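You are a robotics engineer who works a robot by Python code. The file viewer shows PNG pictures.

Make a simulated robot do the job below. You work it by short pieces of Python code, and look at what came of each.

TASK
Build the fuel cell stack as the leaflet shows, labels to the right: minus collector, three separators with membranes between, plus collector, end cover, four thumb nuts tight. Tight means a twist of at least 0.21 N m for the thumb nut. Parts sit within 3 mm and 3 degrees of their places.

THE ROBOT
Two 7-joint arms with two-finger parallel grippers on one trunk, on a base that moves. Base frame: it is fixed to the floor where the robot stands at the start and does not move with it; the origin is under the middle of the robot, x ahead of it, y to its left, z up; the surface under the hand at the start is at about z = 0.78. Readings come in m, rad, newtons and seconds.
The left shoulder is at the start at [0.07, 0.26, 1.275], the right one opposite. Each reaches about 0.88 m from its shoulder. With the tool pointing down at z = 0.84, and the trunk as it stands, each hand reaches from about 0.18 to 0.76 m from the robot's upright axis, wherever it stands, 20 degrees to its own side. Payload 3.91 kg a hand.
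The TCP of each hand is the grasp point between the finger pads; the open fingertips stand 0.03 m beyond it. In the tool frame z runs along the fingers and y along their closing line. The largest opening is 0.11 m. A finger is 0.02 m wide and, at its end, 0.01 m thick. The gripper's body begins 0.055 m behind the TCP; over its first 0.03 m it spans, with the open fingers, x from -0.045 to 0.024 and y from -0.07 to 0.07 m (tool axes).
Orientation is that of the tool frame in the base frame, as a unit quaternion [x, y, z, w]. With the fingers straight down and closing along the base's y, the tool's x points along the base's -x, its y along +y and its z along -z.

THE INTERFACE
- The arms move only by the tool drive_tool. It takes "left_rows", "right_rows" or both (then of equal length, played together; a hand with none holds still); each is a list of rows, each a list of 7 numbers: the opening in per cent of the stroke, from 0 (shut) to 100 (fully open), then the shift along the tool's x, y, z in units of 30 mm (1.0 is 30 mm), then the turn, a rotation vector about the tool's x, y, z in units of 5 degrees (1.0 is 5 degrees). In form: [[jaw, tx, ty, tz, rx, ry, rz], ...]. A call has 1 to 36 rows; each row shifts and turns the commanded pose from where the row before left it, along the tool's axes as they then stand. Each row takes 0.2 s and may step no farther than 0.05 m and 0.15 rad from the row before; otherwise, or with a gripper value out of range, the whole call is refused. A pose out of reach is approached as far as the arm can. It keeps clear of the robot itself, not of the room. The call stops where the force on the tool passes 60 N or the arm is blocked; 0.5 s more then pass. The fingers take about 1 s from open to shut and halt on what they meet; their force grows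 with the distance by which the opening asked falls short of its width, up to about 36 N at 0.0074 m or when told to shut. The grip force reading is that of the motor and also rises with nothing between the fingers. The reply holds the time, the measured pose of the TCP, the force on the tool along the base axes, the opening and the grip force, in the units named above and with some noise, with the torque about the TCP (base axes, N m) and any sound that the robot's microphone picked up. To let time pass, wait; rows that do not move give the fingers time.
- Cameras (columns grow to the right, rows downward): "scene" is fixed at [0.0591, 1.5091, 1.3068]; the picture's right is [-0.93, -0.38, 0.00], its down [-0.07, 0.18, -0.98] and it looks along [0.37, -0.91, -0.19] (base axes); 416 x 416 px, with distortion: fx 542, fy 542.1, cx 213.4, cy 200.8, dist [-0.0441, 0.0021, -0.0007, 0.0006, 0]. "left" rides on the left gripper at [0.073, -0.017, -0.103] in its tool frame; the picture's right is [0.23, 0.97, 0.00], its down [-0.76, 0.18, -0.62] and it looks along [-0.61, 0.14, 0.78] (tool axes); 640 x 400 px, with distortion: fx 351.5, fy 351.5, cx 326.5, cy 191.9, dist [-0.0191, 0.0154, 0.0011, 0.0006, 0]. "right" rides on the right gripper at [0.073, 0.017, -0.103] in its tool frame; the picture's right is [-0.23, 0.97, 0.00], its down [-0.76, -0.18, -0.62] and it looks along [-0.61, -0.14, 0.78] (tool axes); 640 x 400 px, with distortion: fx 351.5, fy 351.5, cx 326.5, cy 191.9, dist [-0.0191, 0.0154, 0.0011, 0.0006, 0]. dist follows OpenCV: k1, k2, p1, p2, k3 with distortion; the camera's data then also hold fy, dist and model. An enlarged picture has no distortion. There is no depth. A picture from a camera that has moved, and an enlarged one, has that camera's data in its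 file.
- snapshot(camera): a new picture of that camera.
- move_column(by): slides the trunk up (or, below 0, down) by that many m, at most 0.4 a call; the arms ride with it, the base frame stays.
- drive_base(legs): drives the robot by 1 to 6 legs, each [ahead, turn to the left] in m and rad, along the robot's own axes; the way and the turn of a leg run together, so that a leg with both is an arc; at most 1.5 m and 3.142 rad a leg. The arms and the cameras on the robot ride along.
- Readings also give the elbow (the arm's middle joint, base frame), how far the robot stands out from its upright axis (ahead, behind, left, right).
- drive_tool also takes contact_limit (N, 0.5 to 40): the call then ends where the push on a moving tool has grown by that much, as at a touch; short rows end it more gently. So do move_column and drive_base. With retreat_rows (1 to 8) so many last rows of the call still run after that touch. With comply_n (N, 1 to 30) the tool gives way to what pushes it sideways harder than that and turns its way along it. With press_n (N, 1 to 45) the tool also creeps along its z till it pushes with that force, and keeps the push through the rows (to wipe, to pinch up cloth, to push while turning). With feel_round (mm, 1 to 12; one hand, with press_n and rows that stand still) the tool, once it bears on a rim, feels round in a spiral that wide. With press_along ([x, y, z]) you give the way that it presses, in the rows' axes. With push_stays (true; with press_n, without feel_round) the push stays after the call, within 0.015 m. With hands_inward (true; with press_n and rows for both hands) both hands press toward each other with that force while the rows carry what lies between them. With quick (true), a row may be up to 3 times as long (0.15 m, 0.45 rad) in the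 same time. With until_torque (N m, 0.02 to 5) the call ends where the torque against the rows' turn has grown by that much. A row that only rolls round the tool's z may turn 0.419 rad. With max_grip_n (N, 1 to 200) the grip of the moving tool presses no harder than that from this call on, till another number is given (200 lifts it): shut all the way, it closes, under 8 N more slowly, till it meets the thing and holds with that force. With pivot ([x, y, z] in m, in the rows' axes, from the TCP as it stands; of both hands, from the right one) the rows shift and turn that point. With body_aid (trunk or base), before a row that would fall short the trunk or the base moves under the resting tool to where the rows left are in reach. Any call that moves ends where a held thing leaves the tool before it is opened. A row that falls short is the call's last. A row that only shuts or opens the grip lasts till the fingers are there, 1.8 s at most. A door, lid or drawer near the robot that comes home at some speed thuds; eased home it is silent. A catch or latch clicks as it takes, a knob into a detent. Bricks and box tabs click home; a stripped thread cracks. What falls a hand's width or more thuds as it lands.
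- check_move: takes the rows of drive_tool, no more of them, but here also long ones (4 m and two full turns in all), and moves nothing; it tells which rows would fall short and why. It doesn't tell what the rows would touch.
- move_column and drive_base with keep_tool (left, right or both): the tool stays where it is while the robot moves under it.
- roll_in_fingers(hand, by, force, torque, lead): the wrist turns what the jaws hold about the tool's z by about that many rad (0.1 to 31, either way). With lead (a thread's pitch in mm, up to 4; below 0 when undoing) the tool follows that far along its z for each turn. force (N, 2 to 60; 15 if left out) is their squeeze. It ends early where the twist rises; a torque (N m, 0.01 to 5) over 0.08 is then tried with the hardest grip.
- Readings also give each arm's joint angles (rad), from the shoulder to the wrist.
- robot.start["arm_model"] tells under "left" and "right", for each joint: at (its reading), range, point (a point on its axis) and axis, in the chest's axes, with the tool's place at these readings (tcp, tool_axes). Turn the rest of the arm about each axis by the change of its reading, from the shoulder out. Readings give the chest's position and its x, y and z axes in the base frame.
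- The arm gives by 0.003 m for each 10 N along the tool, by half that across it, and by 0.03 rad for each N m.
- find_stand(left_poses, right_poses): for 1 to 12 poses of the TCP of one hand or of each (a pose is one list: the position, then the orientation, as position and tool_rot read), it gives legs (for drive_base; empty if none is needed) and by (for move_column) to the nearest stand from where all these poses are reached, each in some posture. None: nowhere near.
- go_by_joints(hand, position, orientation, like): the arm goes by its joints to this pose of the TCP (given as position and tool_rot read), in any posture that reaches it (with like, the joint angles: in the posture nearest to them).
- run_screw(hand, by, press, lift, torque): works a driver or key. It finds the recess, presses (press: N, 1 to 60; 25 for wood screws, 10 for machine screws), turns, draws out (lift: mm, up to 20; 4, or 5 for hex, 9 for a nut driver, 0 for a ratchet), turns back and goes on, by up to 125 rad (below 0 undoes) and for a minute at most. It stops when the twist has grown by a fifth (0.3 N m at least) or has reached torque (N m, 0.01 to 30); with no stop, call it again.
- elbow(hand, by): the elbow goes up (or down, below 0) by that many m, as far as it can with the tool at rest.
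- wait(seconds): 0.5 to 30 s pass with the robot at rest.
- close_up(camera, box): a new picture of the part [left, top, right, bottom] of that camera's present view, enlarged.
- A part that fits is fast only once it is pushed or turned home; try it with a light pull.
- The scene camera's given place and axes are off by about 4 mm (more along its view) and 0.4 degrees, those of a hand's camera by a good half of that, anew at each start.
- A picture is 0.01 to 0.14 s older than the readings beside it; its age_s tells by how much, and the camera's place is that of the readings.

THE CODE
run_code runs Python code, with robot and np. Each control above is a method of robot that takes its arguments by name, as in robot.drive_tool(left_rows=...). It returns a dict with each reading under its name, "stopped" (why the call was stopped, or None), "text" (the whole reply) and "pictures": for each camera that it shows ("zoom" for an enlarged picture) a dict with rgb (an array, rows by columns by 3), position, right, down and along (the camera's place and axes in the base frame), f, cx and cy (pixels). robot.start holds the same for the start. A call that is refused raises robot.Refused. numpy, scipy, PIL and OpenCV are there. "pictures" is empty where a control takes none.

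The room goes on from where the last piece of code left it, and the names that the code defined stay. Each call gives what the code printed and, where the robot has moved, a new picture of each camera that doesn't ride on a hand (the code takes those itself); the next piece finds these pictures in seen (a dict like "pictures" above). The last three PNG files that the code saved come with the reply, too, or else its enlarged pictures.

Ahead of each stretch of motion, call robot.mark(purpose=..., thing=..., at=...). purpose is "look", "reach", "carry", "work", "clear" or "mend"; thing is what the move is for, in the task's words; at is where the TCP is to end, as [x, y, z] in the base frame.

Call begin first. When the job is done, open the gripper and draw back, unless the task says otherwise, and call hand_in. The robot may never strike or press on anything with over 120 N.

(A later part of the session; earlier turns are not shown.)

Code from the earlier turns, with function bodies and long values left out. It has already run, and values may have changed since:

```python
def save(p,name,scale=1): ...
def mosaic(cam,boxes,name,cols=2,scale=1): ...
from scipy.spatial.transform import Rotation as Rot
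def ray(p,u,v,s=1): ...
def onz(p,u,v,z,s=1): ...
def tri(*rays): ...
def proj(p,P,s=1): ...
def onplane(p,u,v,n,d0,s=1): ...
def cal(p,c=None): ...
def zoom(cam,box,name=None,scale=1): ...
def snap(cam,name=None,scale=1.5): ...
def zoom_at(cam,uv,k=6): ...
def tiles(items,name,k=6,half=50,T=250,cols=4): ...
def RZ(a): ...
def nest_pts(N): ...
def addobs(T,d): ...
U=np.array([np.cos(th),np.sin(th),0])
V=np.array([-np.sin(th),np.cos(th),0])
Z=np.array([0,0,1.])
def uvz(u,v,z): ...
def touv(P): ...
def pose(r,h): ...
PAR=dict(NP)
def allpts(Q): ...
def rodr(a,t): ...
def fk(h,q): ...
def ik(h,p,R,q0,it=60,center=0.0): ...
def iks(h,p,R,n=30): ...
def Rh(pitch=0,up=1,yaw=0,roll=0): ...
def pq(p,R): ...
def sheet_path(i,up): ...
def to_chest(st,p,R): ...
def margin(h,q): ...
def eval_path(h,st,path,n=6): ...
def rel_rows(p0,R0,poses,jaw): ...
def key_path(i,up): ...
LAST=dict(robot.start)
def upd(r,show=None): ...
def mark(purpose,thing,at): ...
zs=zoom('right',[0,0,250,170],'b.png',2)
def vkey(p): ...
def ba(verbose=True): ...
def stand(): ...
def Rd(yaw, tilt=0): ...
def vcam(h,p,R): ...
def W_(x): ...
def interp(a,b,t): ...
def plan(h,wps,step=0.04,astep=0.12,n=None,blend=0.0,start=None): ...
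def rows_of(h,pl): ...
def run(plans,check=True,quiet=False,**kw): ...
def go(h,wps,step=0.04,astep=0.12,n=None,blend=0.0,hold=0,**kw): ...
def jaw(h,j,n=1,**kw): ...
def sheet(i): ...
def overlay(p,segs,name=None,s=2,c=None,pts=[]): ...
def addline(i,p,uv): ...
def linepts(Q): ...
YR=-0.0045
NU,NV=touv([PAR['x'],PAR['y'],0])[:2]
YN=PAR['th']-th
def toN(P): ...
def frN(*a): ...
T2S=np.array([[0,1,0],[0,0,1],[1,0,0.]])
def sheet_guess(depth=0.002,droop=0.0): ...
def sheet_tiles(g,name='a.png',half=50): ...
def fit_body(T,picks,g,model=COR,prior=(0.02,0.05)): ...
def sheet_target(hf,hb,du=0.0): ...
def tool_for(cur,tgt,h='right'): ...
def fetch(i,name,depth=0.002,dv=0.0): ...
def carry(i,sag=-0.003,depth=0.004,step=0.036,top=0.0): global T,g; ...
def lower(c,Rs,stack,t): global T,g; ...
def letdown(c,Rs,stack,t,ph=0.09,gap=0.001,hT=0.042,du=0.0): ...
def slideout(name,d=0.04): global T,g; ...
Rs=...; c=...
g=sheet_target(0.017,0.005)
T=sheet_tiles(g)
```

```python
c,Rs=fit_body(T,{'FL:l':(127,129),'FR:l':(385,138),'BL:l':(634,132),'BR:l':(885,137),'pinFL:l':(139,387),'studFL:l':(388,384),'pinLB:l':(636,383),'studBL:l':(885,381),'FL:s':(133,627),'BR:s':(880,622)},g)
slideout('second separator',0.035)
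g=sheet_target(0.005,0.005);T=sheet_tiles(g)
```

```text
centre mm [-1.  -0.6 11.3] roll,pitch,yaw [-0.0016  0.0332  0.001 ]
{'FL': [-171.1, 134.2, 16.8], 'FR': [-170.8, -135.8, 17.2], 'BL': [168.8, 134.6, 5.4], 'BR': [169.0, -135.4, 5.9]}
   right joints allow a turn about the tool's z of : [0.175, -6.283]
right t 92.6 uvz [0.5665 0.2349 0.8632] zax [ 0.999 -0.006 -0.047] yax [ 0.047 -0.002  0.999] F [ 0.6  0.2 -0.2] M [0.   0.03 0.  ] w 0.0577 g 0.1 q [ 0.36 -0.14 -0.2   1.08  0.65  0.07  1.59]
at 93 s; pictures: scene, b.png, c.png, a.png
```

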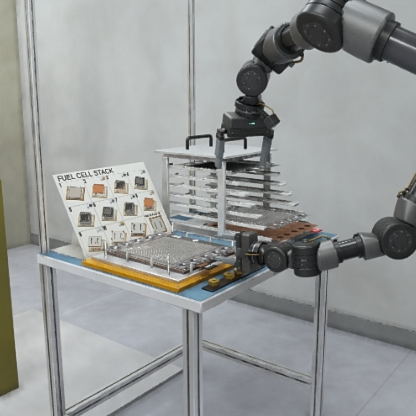

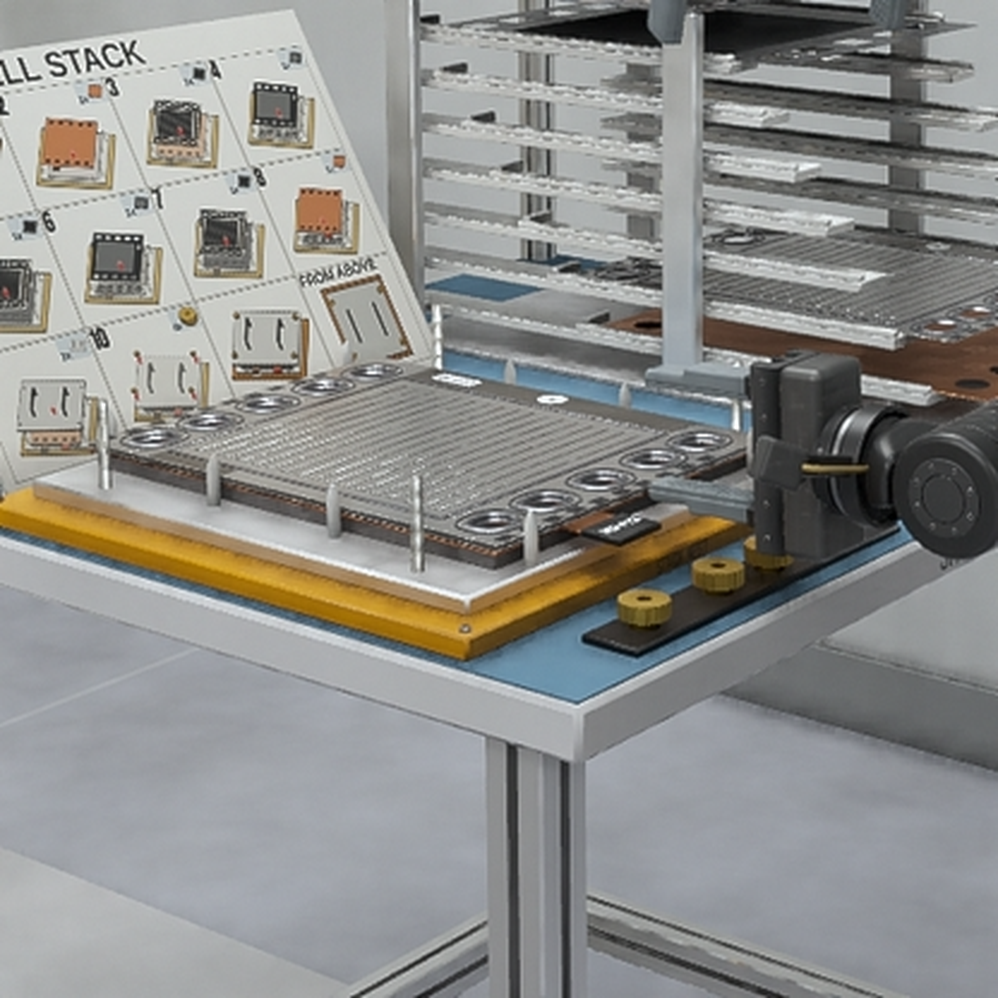

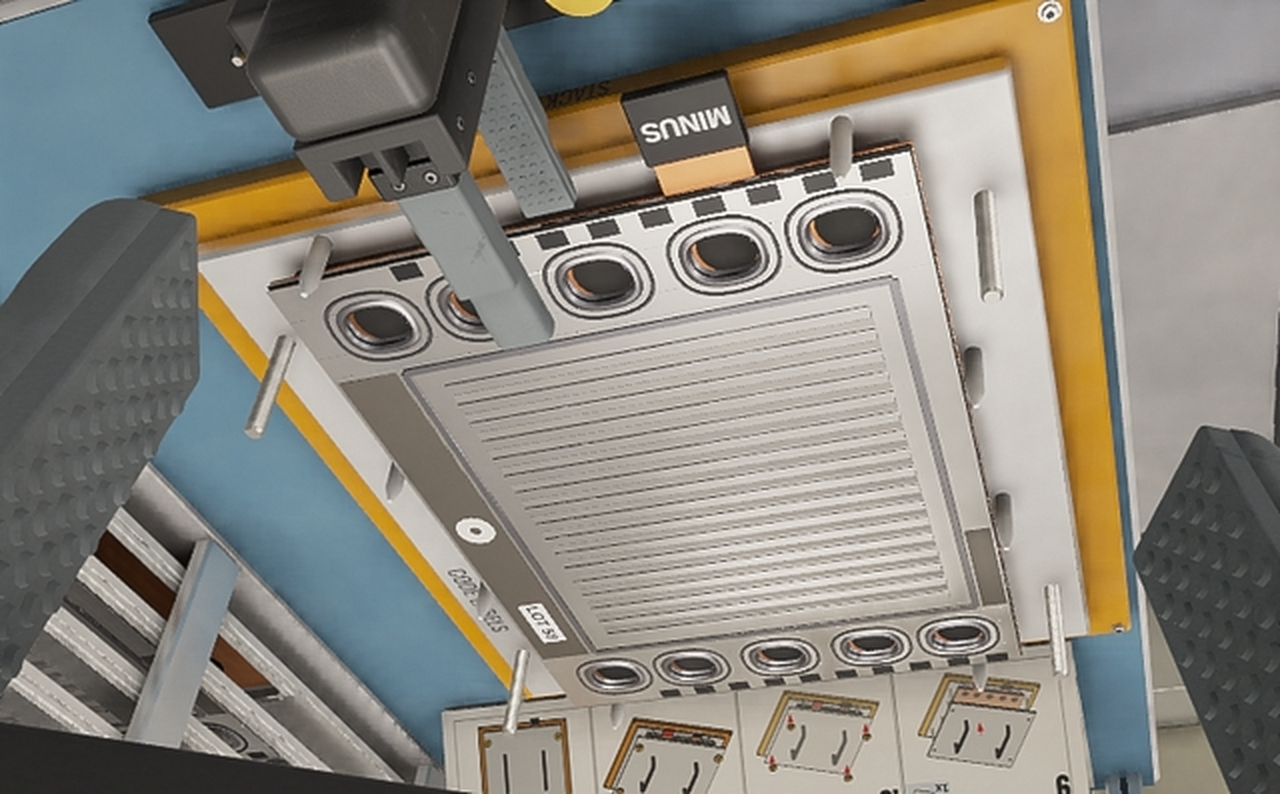

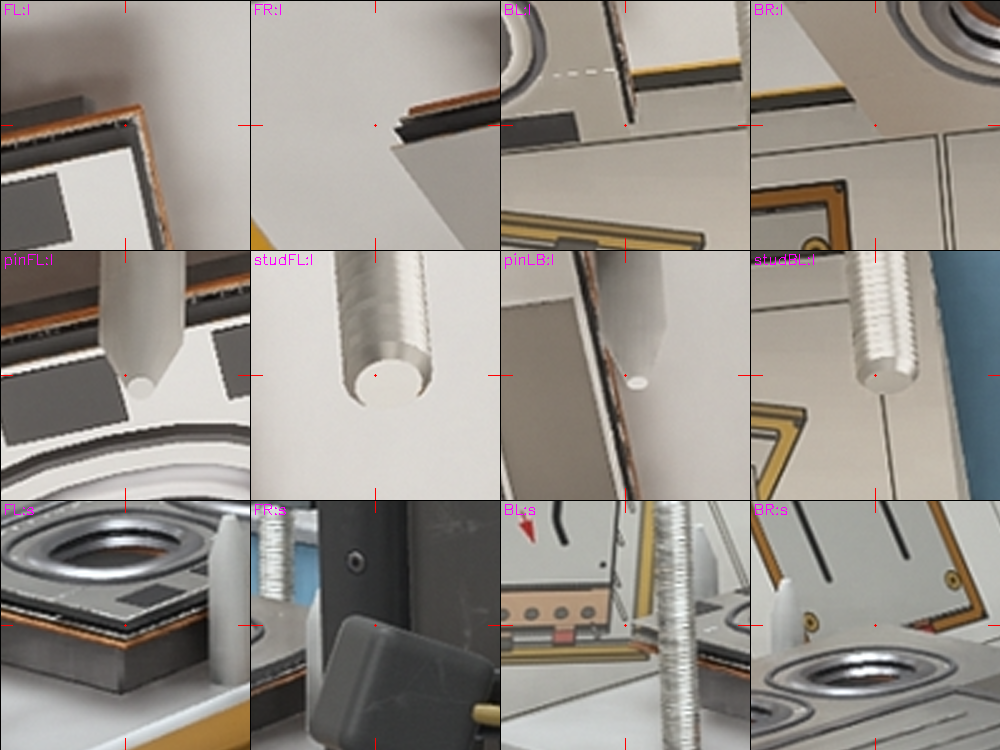

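```python
c,Rs=fit_body(T,{'FL:l':(130,147),'FR:l':(389,148),'BL:l':(629,135),'BR:l':(882,137),'pinFL:l':(141,388),'studFL:l':(389,385),'pinLB:l':(637,383),'studBL:l':(886,381),'FL:s':(125,620),'BR:s':(877,621)},g)
fetch(6,'second membrane',depth=-0.011)
```

```text
centre mm [ 0.6 -1.   5.6] roll,pitch,yaw [-0.0026  0.0015 -0.0008]
{'FL': [-169.3, 134.1, 5.5], 'FR': [-169.5, -135.9, 6.2], 'BL': [170.7, 133.9, 5.0], 'BR': [170.5, -136.1, 5.7]}
   right joints allow a turn about the tool's z of : [4.189, -6.283]
right t 96.5 uvz [ 0.7094 -0.221   1.0304] zax [ 1.    -0.004  0.004] yax [-0.004 -0.001  1.   ] F [ 0.2  0.5 -0.2] M [-0.01 -0.02 -0.01] w 0.0233 g 0.0 q [ 0.36  0.71  0.22  1.13 -0.09 -0.09  2.13]
   left_mean force : [-0.1, 0.18, -0.09]
   right_mean force : [-0.3, 0.02, 0.19]
   right joints allow a turn about the tool's z of : [4.189, -6.283]
right t 97.5 uvz [ 0.7093 -0.2212  1.0319] zax [ 1.    -0.003  0.003] yax [-0.003  0.001  1.   ] F [ 1.   0.6 -0.4] M [-0.01  0.07  0.01] w 0.0 g 32.5 q [ 0.36  0.71  0.21  1.13 -0.09 -0.09  2.13]
   left_mean force : [-0.2, -0.07, 0.0]
   right_mean force : [-0.41, 0.3, -0.05]
   right joints allow a turn about the tool's z of : [4.363, -6.283]
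right t 98.8 uvz [ 0.6892 -0.2215  1.0398] zax [ 1.    -0.004  0.002] yax [-0.002 -0.     1.   ] F [-0.1  0.2 -0.4] M [-0.02  0.07  0.01] w 0.0 g 32.4 q [ 0.28  0.72  0.26  1.25 -0.1  -0.15  2.16]
at 99 s; pictures: scene, a.png, b.png
```

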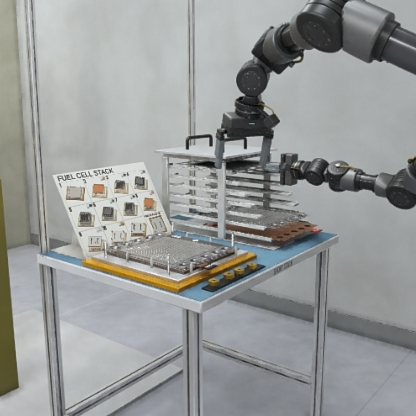

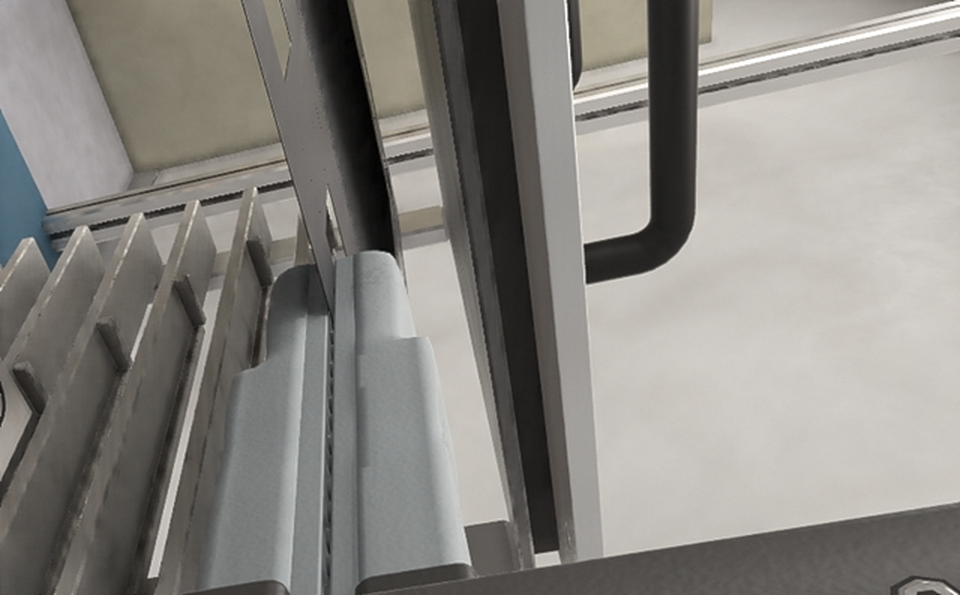

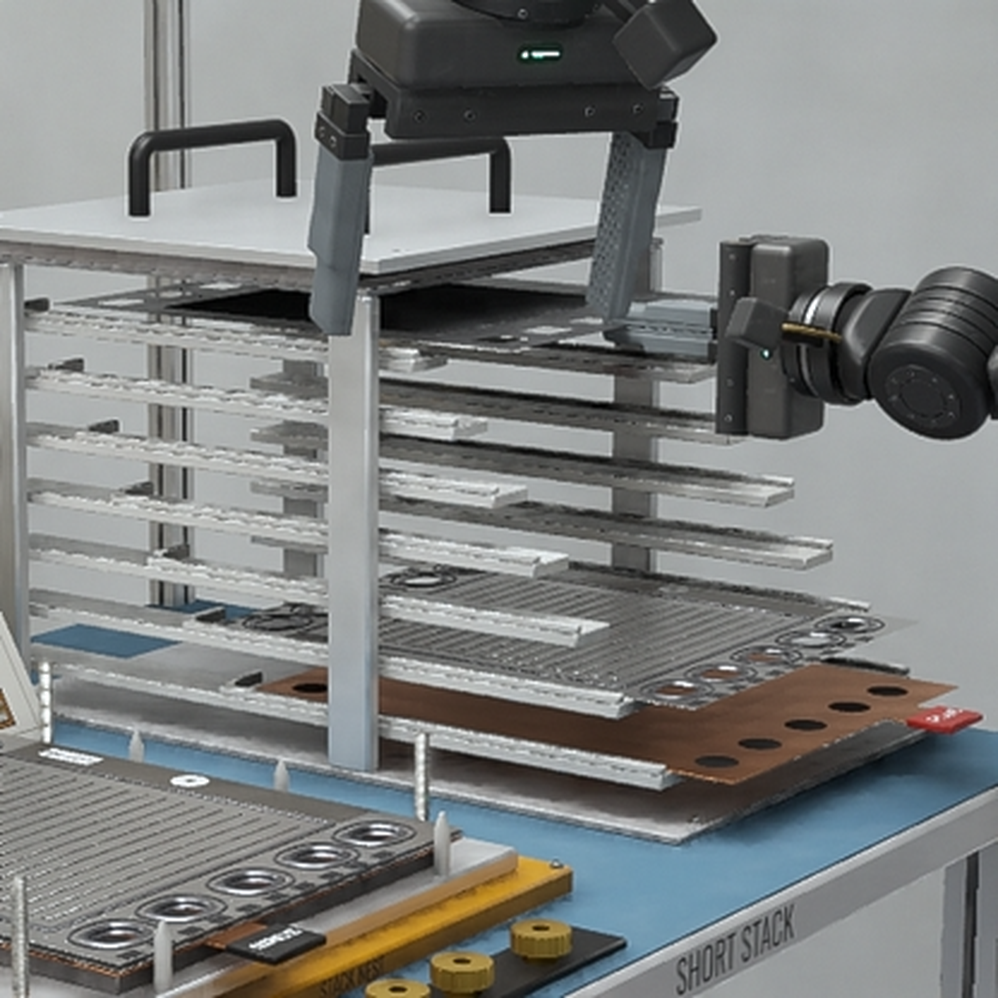

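```python
rcov=snap('right')
carry(6,sag=-0.002,depth=-0.011,top=0.003)
```

```text
right joints allow a turn about the tool's z of : [0.524, -6.283]
right t 105.2 uvz [0.5961 0.2376 0.8893] zax [ 0.997 -0.002 -0.074] yax [0.074 0.001 0.997] F [-0.1 -0.3 -0.7] M [-0.    0.04  0.  ] w 0.0 g 33.1 q [ 0.43 -0.12 -0.18  1.09  0.63 -0.02  1.57]
at 105 s; pictures: scene, a.png, b.png
```

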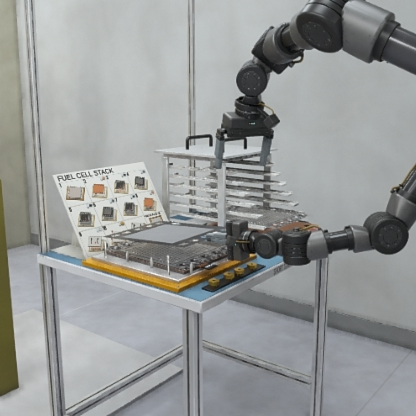

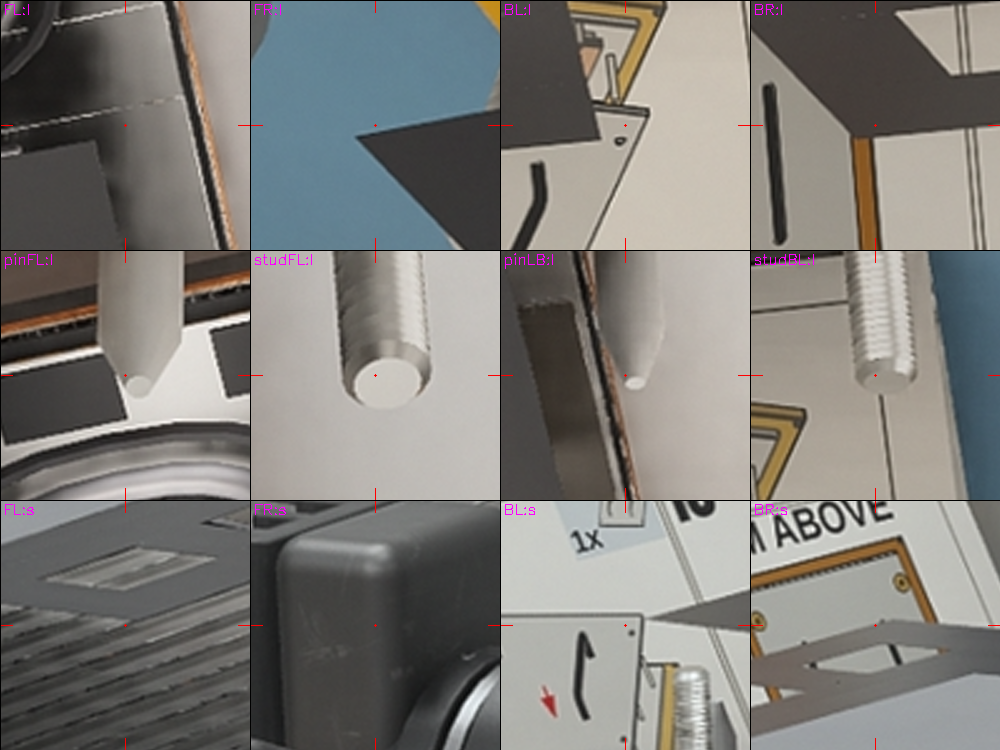

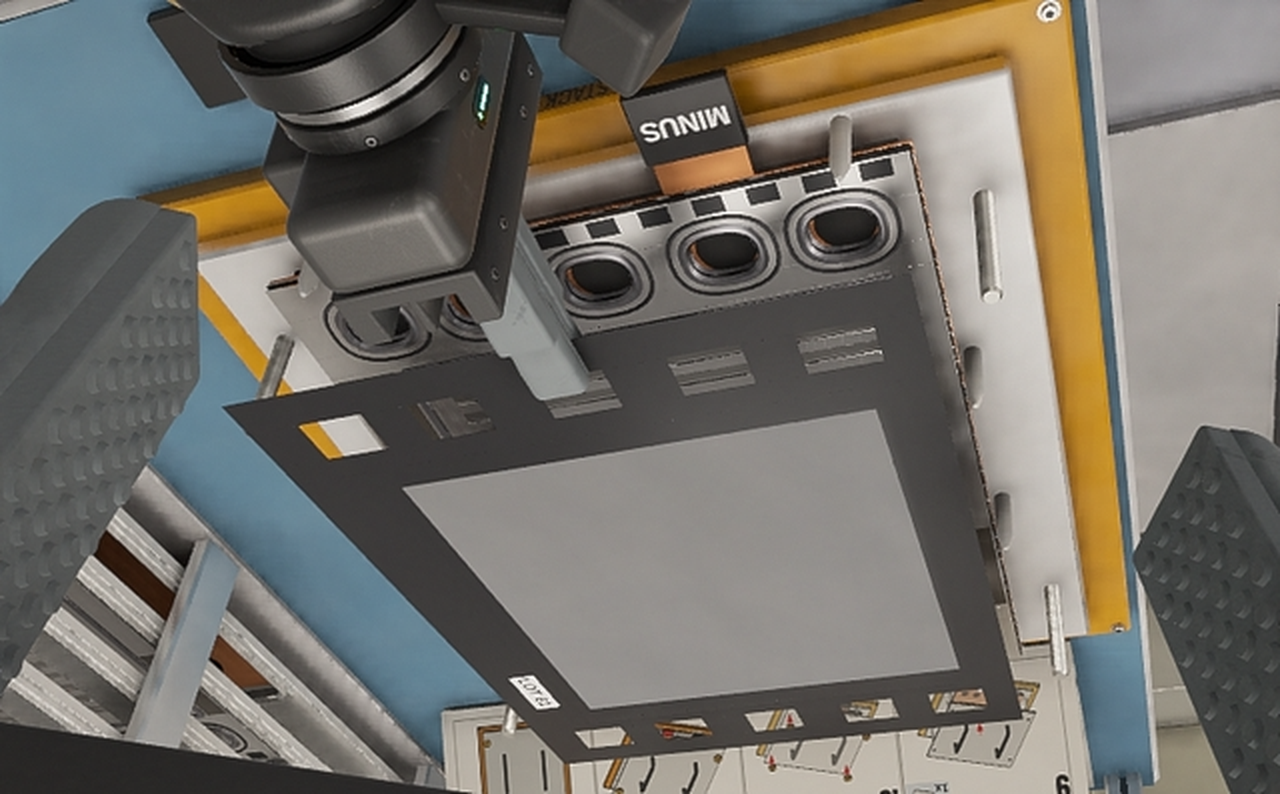

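```python
c,Rs=fit_body(T,{'FL:l':(96,141),'FR:l':(354,137),'BL:l':(601,139),'BR:l':(853,139),'pinFL:l':(138,387),'studFL:l':(387,383),'pinLB:l':(635,383),'studBL:l':(885,381),'FL:s':(140,621),'BL:s':(645,619),'BR:s':(894,618)},g)
lower(c,Rs,0.0063,0.001)
```

```text
centre mm [ 0.9 -2.  57.4] roll,pitch,yaw [-0.0036  0.0751 -0.0024]
{'FL': [-168.4, 133.4, 69.7], 'FR': [-168.9, -136.6, 70.7], 'BL': [170.7, 132.6, 44.2], 'BR': [170.1, -137.4, 45.1]}
front mid in tool [-3.5025  0.2182  9.9999] [ 0.0007 -0.0041 -0.0017]
   right joints allow a turn about the tool's z of : [0.349, -6.283]
right t 106.7 uvz [0.5928 0.2371 0.8641] zax [ 0.994 -0.004 -0.105] yax [ 0.105 -0.005  0.994] F [-0.9 -0.2 -0.4] M [ 0.02  0.05 -0.03] w 0.0 g 32.9 q [ 0.44 -0.13 -0.16  1.01  0.61  0.01  1.59]
at 107 s; pictures: scene, a.png
```

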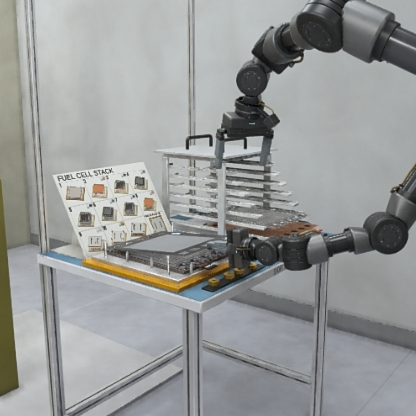

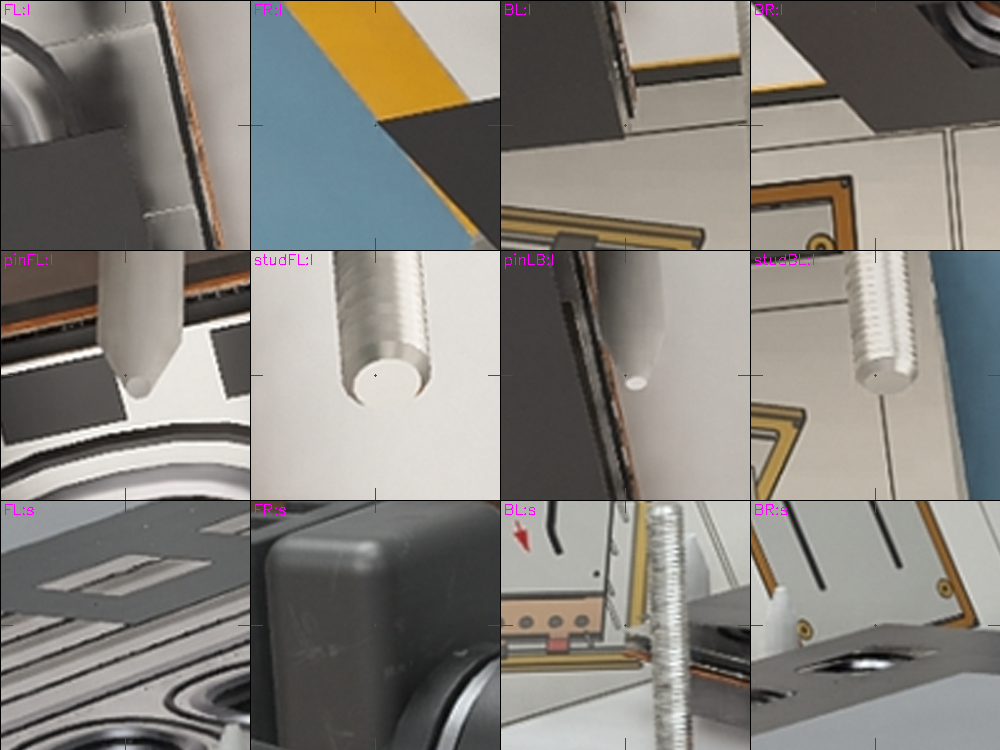

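```python
c,Rs=fit_body(T,{'FL:l':(122,127),'FR:l':(377,123),'BL:l':(625,137),'BR:l':(877,134),'pinFL:l':(138,387),'studFL:l':(387,384),'pinLB:l':(636,383),'studBL:l':(885,381),'FL:s':(137,627),'BR:s':(887,623)},g)
letdown(c,Rs,0.0063,0.001,ph=0.045,gap=0.0,hT=0.045,du=0.0005)
g=sheet_target(0.018,0.007);T=sheet_tiles(g)
```

```text
centre mm [-2.8 -1.4 26.4] roll,pitch,yaw [ 0.0029  0.107  -0.0014]
{'FL': [-171.6, 133.9, 45.0], 'FR': [-172.0, -136.1, 44.2], 'BL': [166.5, 133.4, 8.7], 'BR': [166.0, -136.6, 7.9]}
edge height 0.017102060614407284 w 0.05579587877118543 move [ 3.4938  1.1341 -0.2335]
   left_mean force : [-0.45, 0.04, 0.35]
   right_mean force : [-0.6, -0.14, 0.7]
   right joints allow a turn about the tool's z of : [0.524, -6.283]
right t 108.5 uvz [0.5965 0.2374 0.8645] zax [ 0.999 -0.004 -0.05 ] yax [0.05  0.    0.999] F [-0.5 -0.   1. ] M [ 0.01 -0.02 -0.01] w 0.056 g 0.1 q [ 0.46 -0.13 -0.15  0.95  0.62  0.1   1.62]
at 108 s; pictures: scene, b.png, a.png
```

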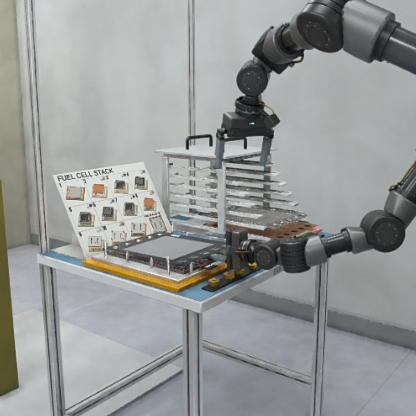

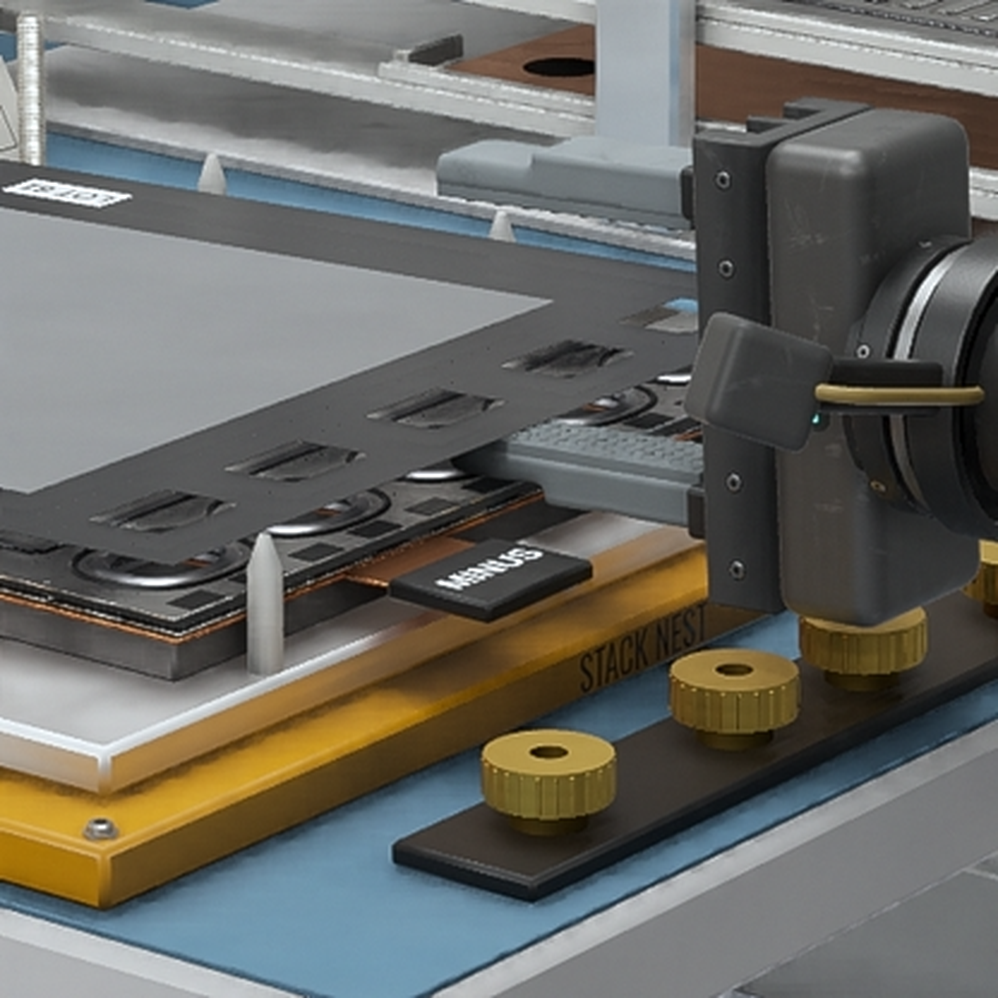

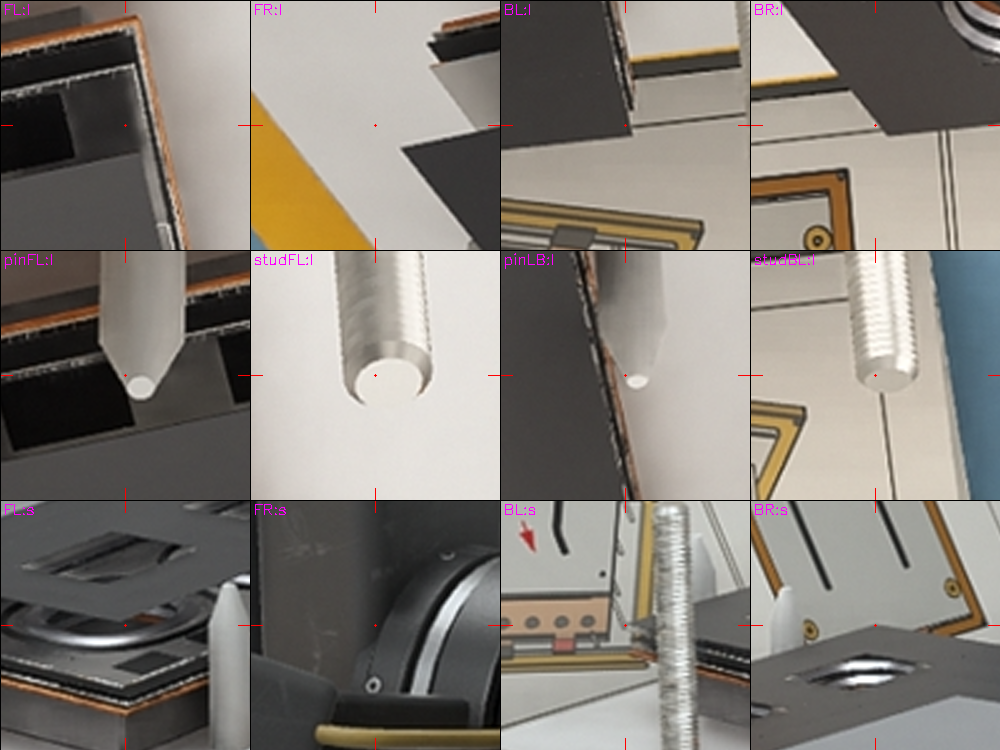

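```python
c,Rs=fit_body(T,{'FL:l':(141,155),'FR:l':(401,149),'BL:l':(632,135),'BR:l':(888,136),'pinFL:l':(141,388),'studFL:l':(389,383),'pinLB:l':(637,381),'studBL:l':(886,379),'FL:s':(118,622),'BR:s':(876,623)},g)
def slideout(name,d=0.04,dz=0.0008):
    p,R=pose(LAST,'right');mark('clear',name,p-U*d)
    go('right',[(p-U*0.003-Z*dz,R),(p-U*d-Z*dz,R)],step=0.007)
    zoom('scene',[85,190,285,330],'b.png',2.4);zoom('left',[170,30,440,240],'c.png',2)
slideout('second membrane',0.03)
g=sheet_target(0.007,0.007);T=sheet_tiles(g)
```

```text
centre mm [ 1.3 -0.5 12.7] roll,pitch,yaw [-0.002   0.0342 -0.0029]
{'FL': [-168.2, 135.0, 18.3], 'FR': [-169.0, -135.0, 18.8], 'BL': [171.6, 134.0, 6.6], 'BR': [170.8, -136.0, 7.2]}
   right joints allow a turn about the tool's z of : [0.175, -6.283]
right t 110.0 uvz [0.5668 0.2375 0.8642] zax [ 0.999 -0.003 -0.052] yax [ 0.052 -0.003  0.999] F [ 1.1  0.4 -0.3] M [ 0.    0.02 -0.02] w 0.0563 g 0.0 q [ 0.37 -0.14 -0.18  1.09  0.64  0.06  1.57]
at 110 s; pictures: scene, b.png, c.png, a.png
```

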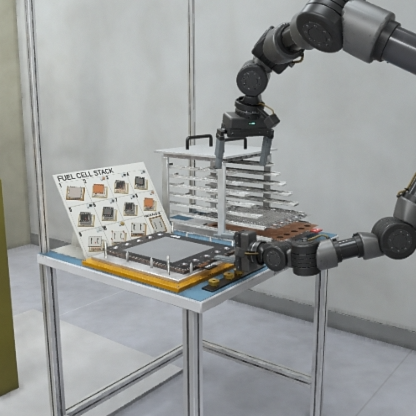

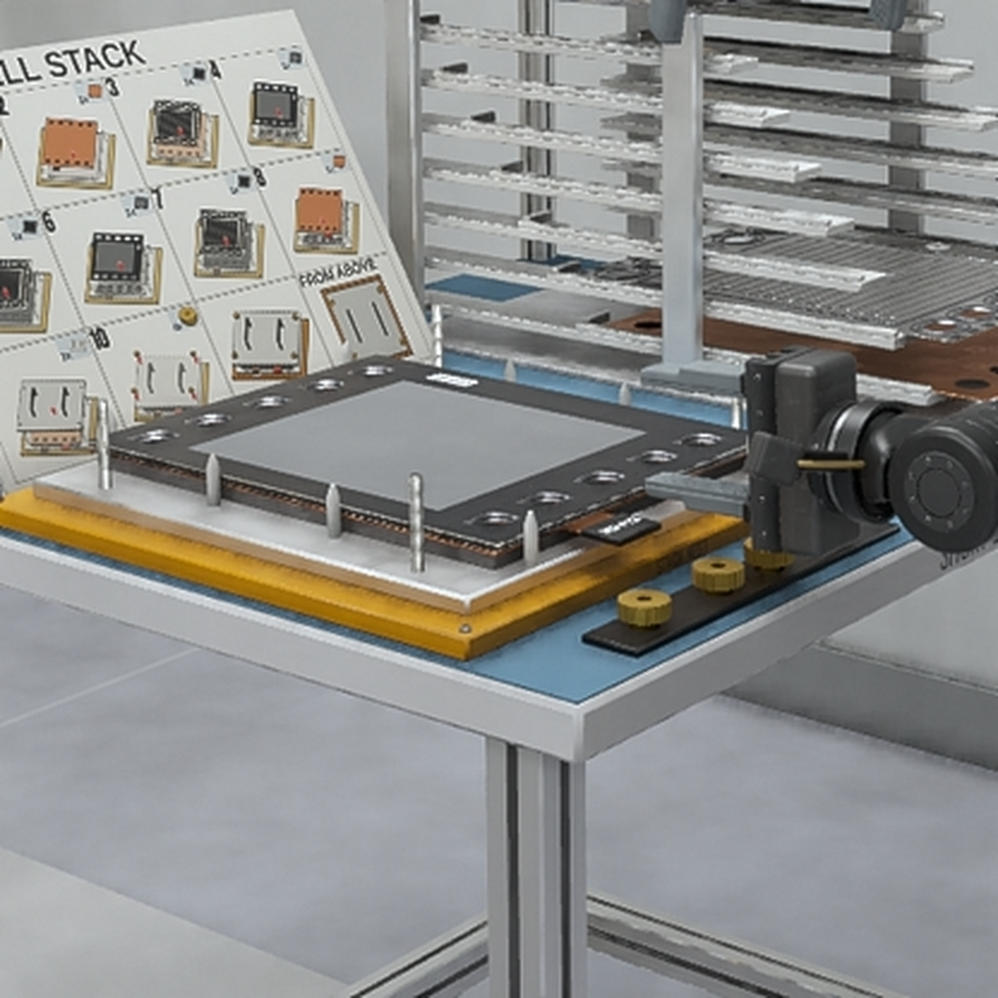

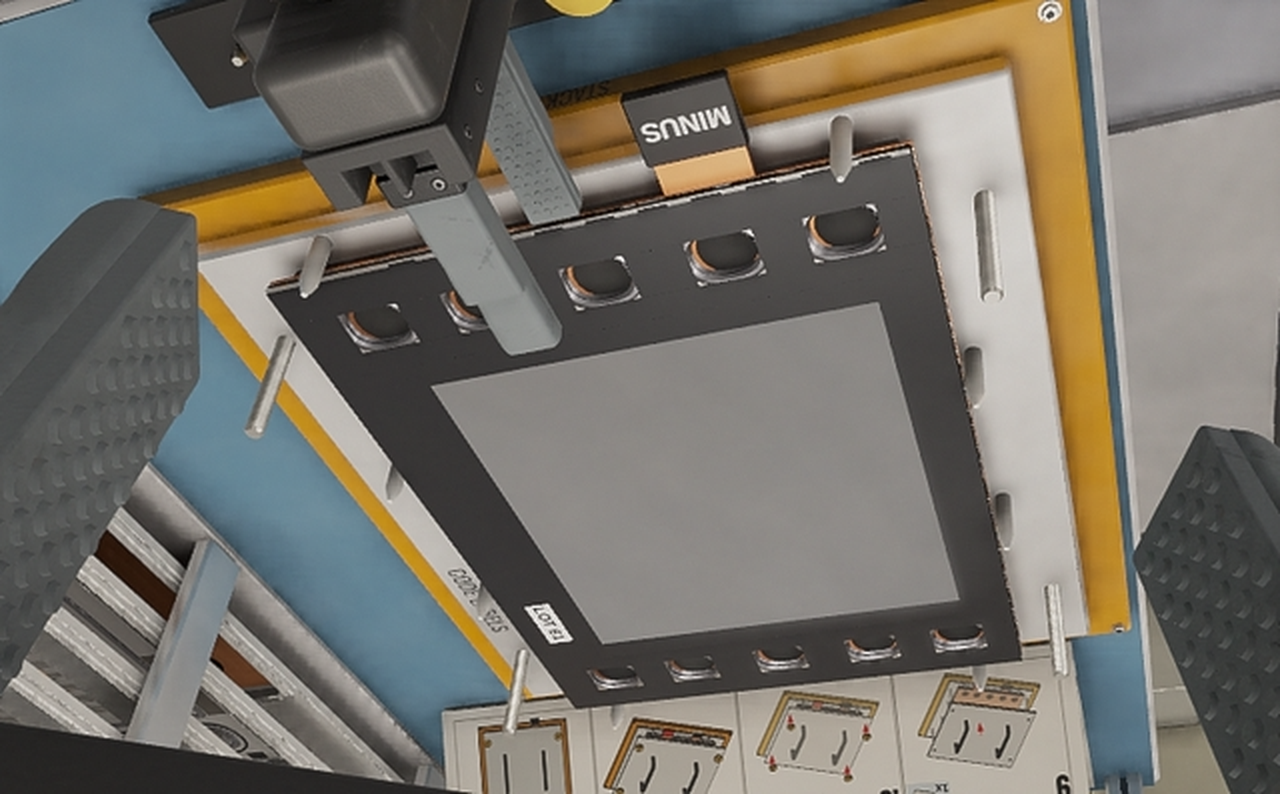

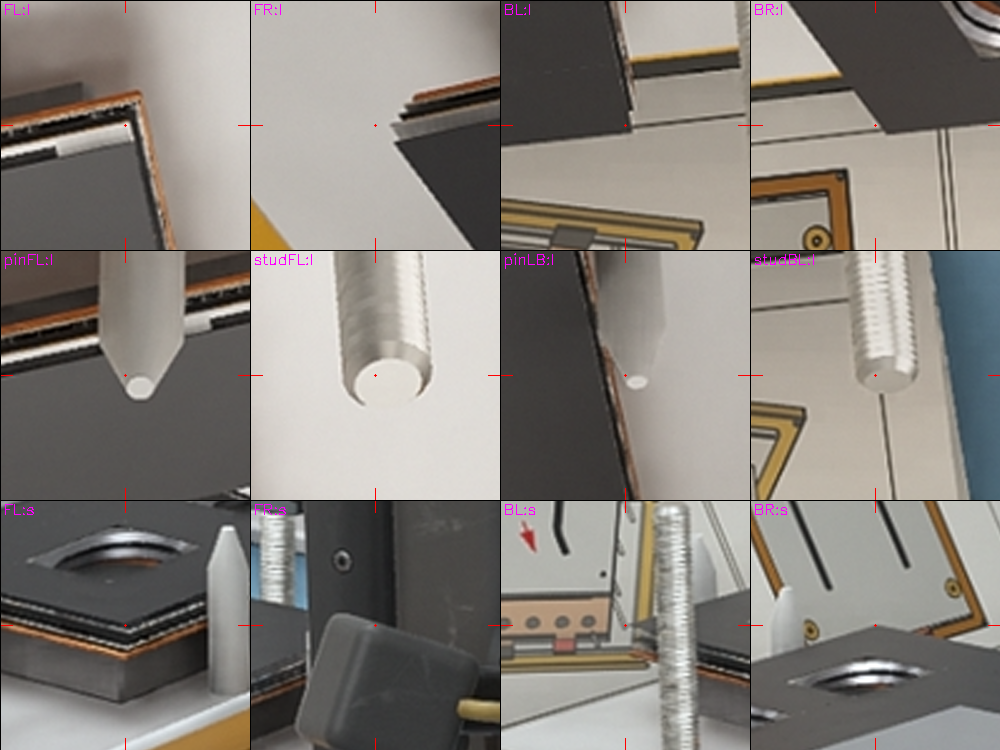

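```python
c,Rs=fit_body(T,{'FL:l':(133,140),'FR:l':(393,143),'BL:l':(632,132),'BR:l':(886,134),'pinFL:l':(139,388),'studFL:l':(388,383),'pinLB:l':(636,382),'studBL:l':(885,379),'FL:s':(125,624),'BR:s':(878,625)},g)
tab=[touv(onz(cal(zs),*uv,0.818,2)) for uv in [(345,100),(497,128),(477,15)]];print(tab)
assert max(t[1] for t in tab)<PAR['v1']+0.012-0.045-0.002
fetch(1,'third separator',depth=-0.009,dv=0.012)
```

```text
centre mm [ 0.2 -0.5  7. ] roll,pitch,yaw [-0.0007  0.0007 -0.0011]
{'FL': [-169.6, 134.6, 7.0], 'FR': [-169.9, -135.4, 7.2], 'BL': [170.4, 134.3, 6.8], 'BR': [170.1, -135.7, 7.0]}
[array([ 0.5363, -0.3004,  0.818 ]), array([ 0.5364, -0.2589,  0.818 ]), array([ 0.5062, -0.2578,  0.818 ])]
Traceback (most recent call last):
  File "code56", line 4, in <module>
    assert max(t[1] for t in tab)<PAR['v1']+0.012-0.045-0.002
           ^^^^^^^^^^^^^^^^^^^^^^^^^^^^^^^^^^^^^^^^^^^^^^^^^^
AssertionError
at 110 s; pictures: none, as the robot has not moved
```

```python
fetch(1,'third separator',depth=-0.009,dv=0.02)
```

```text
right joints allow a turn about the tool's z of : [2.618, -6.283]
right t 113.6 uvz [ 0.5729 -0.2054  0.8527] zax [ 1.    -0.002  0.001] yax [-0.001  0.004  1.   ] F [ 0.6  0.4 -0.2] M [-0.03 -0.02 -0.02] w 0.022 g 0.0 q [-0.04  0.56  0.13  1.2   0.24  0.18  2.19]
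   left_mean force : [-0.02, 0.08, -0.04]
   right_mean force : [0.07, 0.28, -0.02]
   right joints allow a turn about the tool's z of : [2.618, -6.283]
right t 115.1 uvz [ 0.5714 -0.206   0.8552] zax [ 1.    -0.004 -0.004] yax [0.004 0.002 1.   ] F [ 0.2 -0.4  0.6] M [0.07 0.14 0.01] w 0.0016 g 36.5 q [-0.04  0.56  0.14  1.21  0.23  0.17  2.19]
   left_mean force : [0.16, 0.24, 0.29]
   right_mean force : [-0.13, 0.05, -1.4]
   right joints allow a turn about the tool's z of : [2.443, -6.109]
right t 116.8 uvz [ 0.5531 -0.2027  0.8612] zax [ 1.    -0.001  0.007] yax [-0.007 -0.002  1.   ] F [ 1.   0.3 -1.6] M [0.01 0.27 0.04] w 0.0016 g 36.1 q [-0.12  0.56  0.13  1.3   0.28  0.14  2.21]
at 117 s; pictures: scene, a.png, b.png
```

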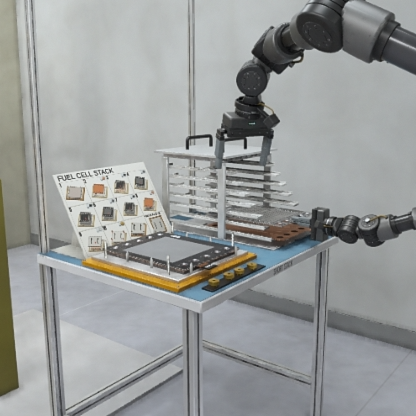

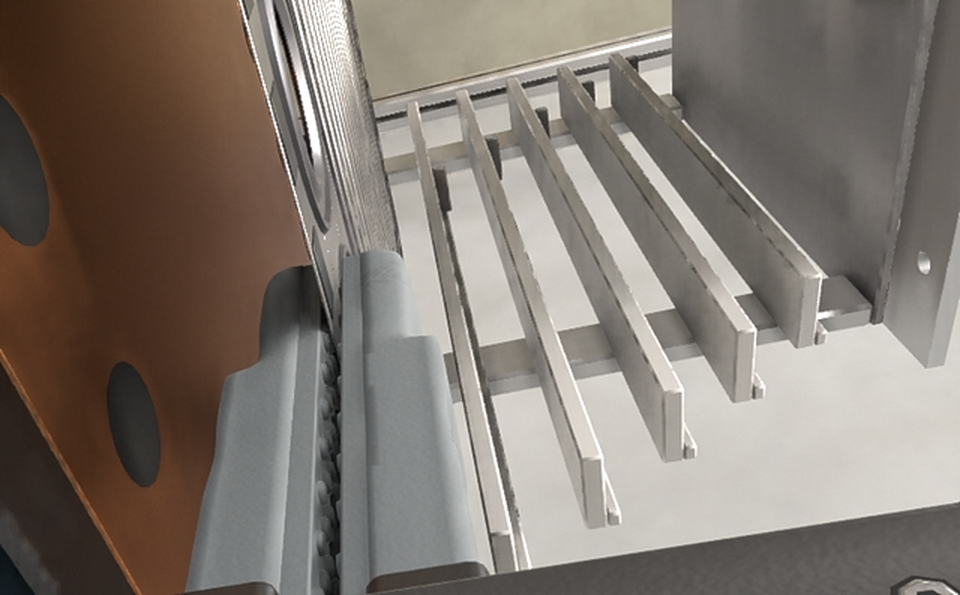

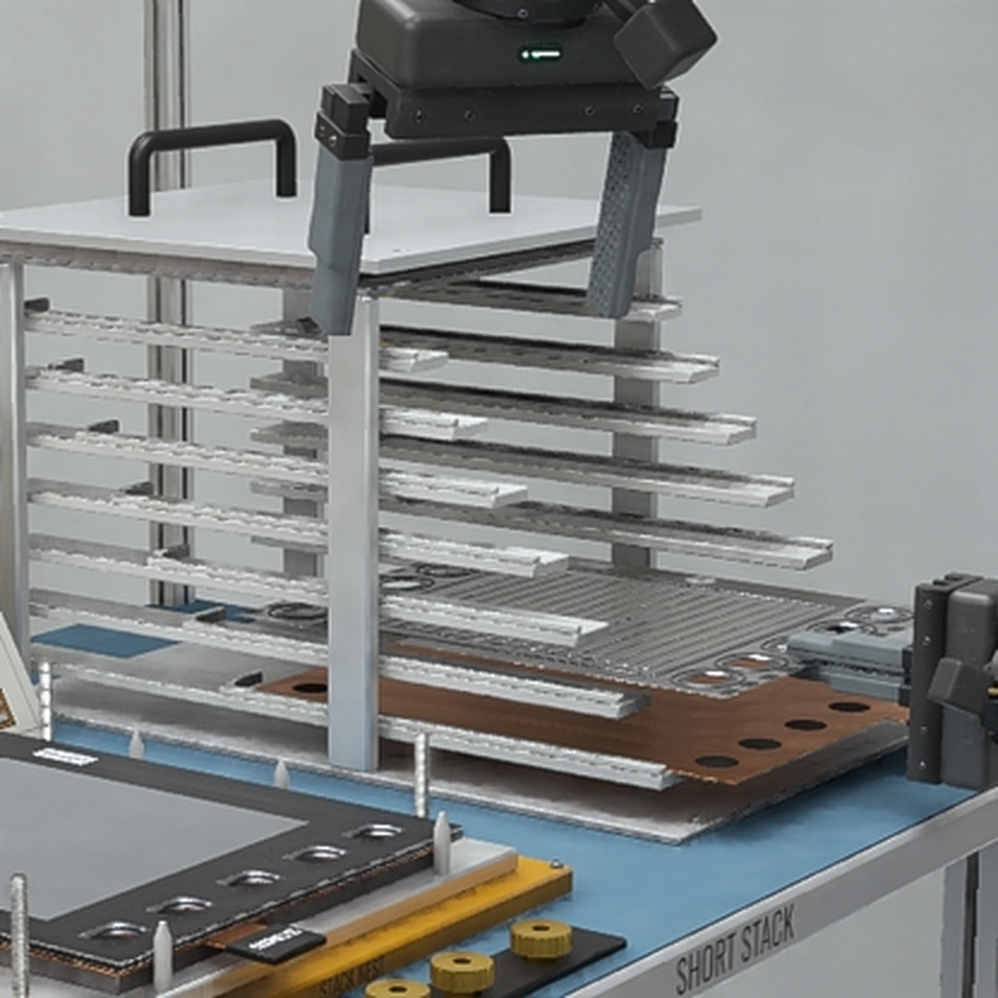

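```python
def sheet_guess(depth=0.002,droop=0.0,dv=0.0):
    p,R=pose(LAST,'right');Rs=R@Rot.from_euler('x',droop).as_matrix()@T2S
    return p+Rs@[0.17-depth,-dv,0],Rs
def carry(i,sag=-0.003,depth=0.004,step=0.036,top=0.0,dv=0.0):
    u0,v0,z0=sheet(i);p,R=pose(LAST,'right');v0=p@V;z1=z0+0.011;ub=u0+depth-0.32
    W=[(uvz(ub,v0,z1),Rh(sag,yaw=YR)),(uvz(ub+0.01,v0+0.16,0.895),Rh(sag,yaw=YR))]
    W+=[(uvz(0.31,0.11+dv,0.915),Rh(sag,yaw=YR)),(uvz(0.51,NV+dv,0.912),Rh(sag+0.02,yaw=YN)),(uvz(NU-0.17+depth,NV+dv,0.888+top),Rh(sag+0.08,yaw=YN))]
    go('right',W,step=step,blend=0.045)
    global g,T
    g=sheet_guess(depth,-sag,dv);T=sheet_tiles(g);zoom('left',[170,30,440,240],'b.png',2)
carry(1,sag=-0.005,depth=-0.008,top=0.004,dv=0.02)
```

```text
right joints allow a turn about the tool's z of : [0.524, -6.283]
right t 122.8 uvz [0.5958 0.2545 0.893 ] zax [ 0.997 -0.008 -0.075] yax [ 0.075 -0.001  0.997] F [ 0.2  0.3 -0.9] M [-0.01  0.24 -0.01] w 0.0016 g 36.2 q [ 0.48 -0.14 -0.23  1.01  0.68 -0.01  1.6 ]
at 123 s; pictures: scene, a.png, b.png
```

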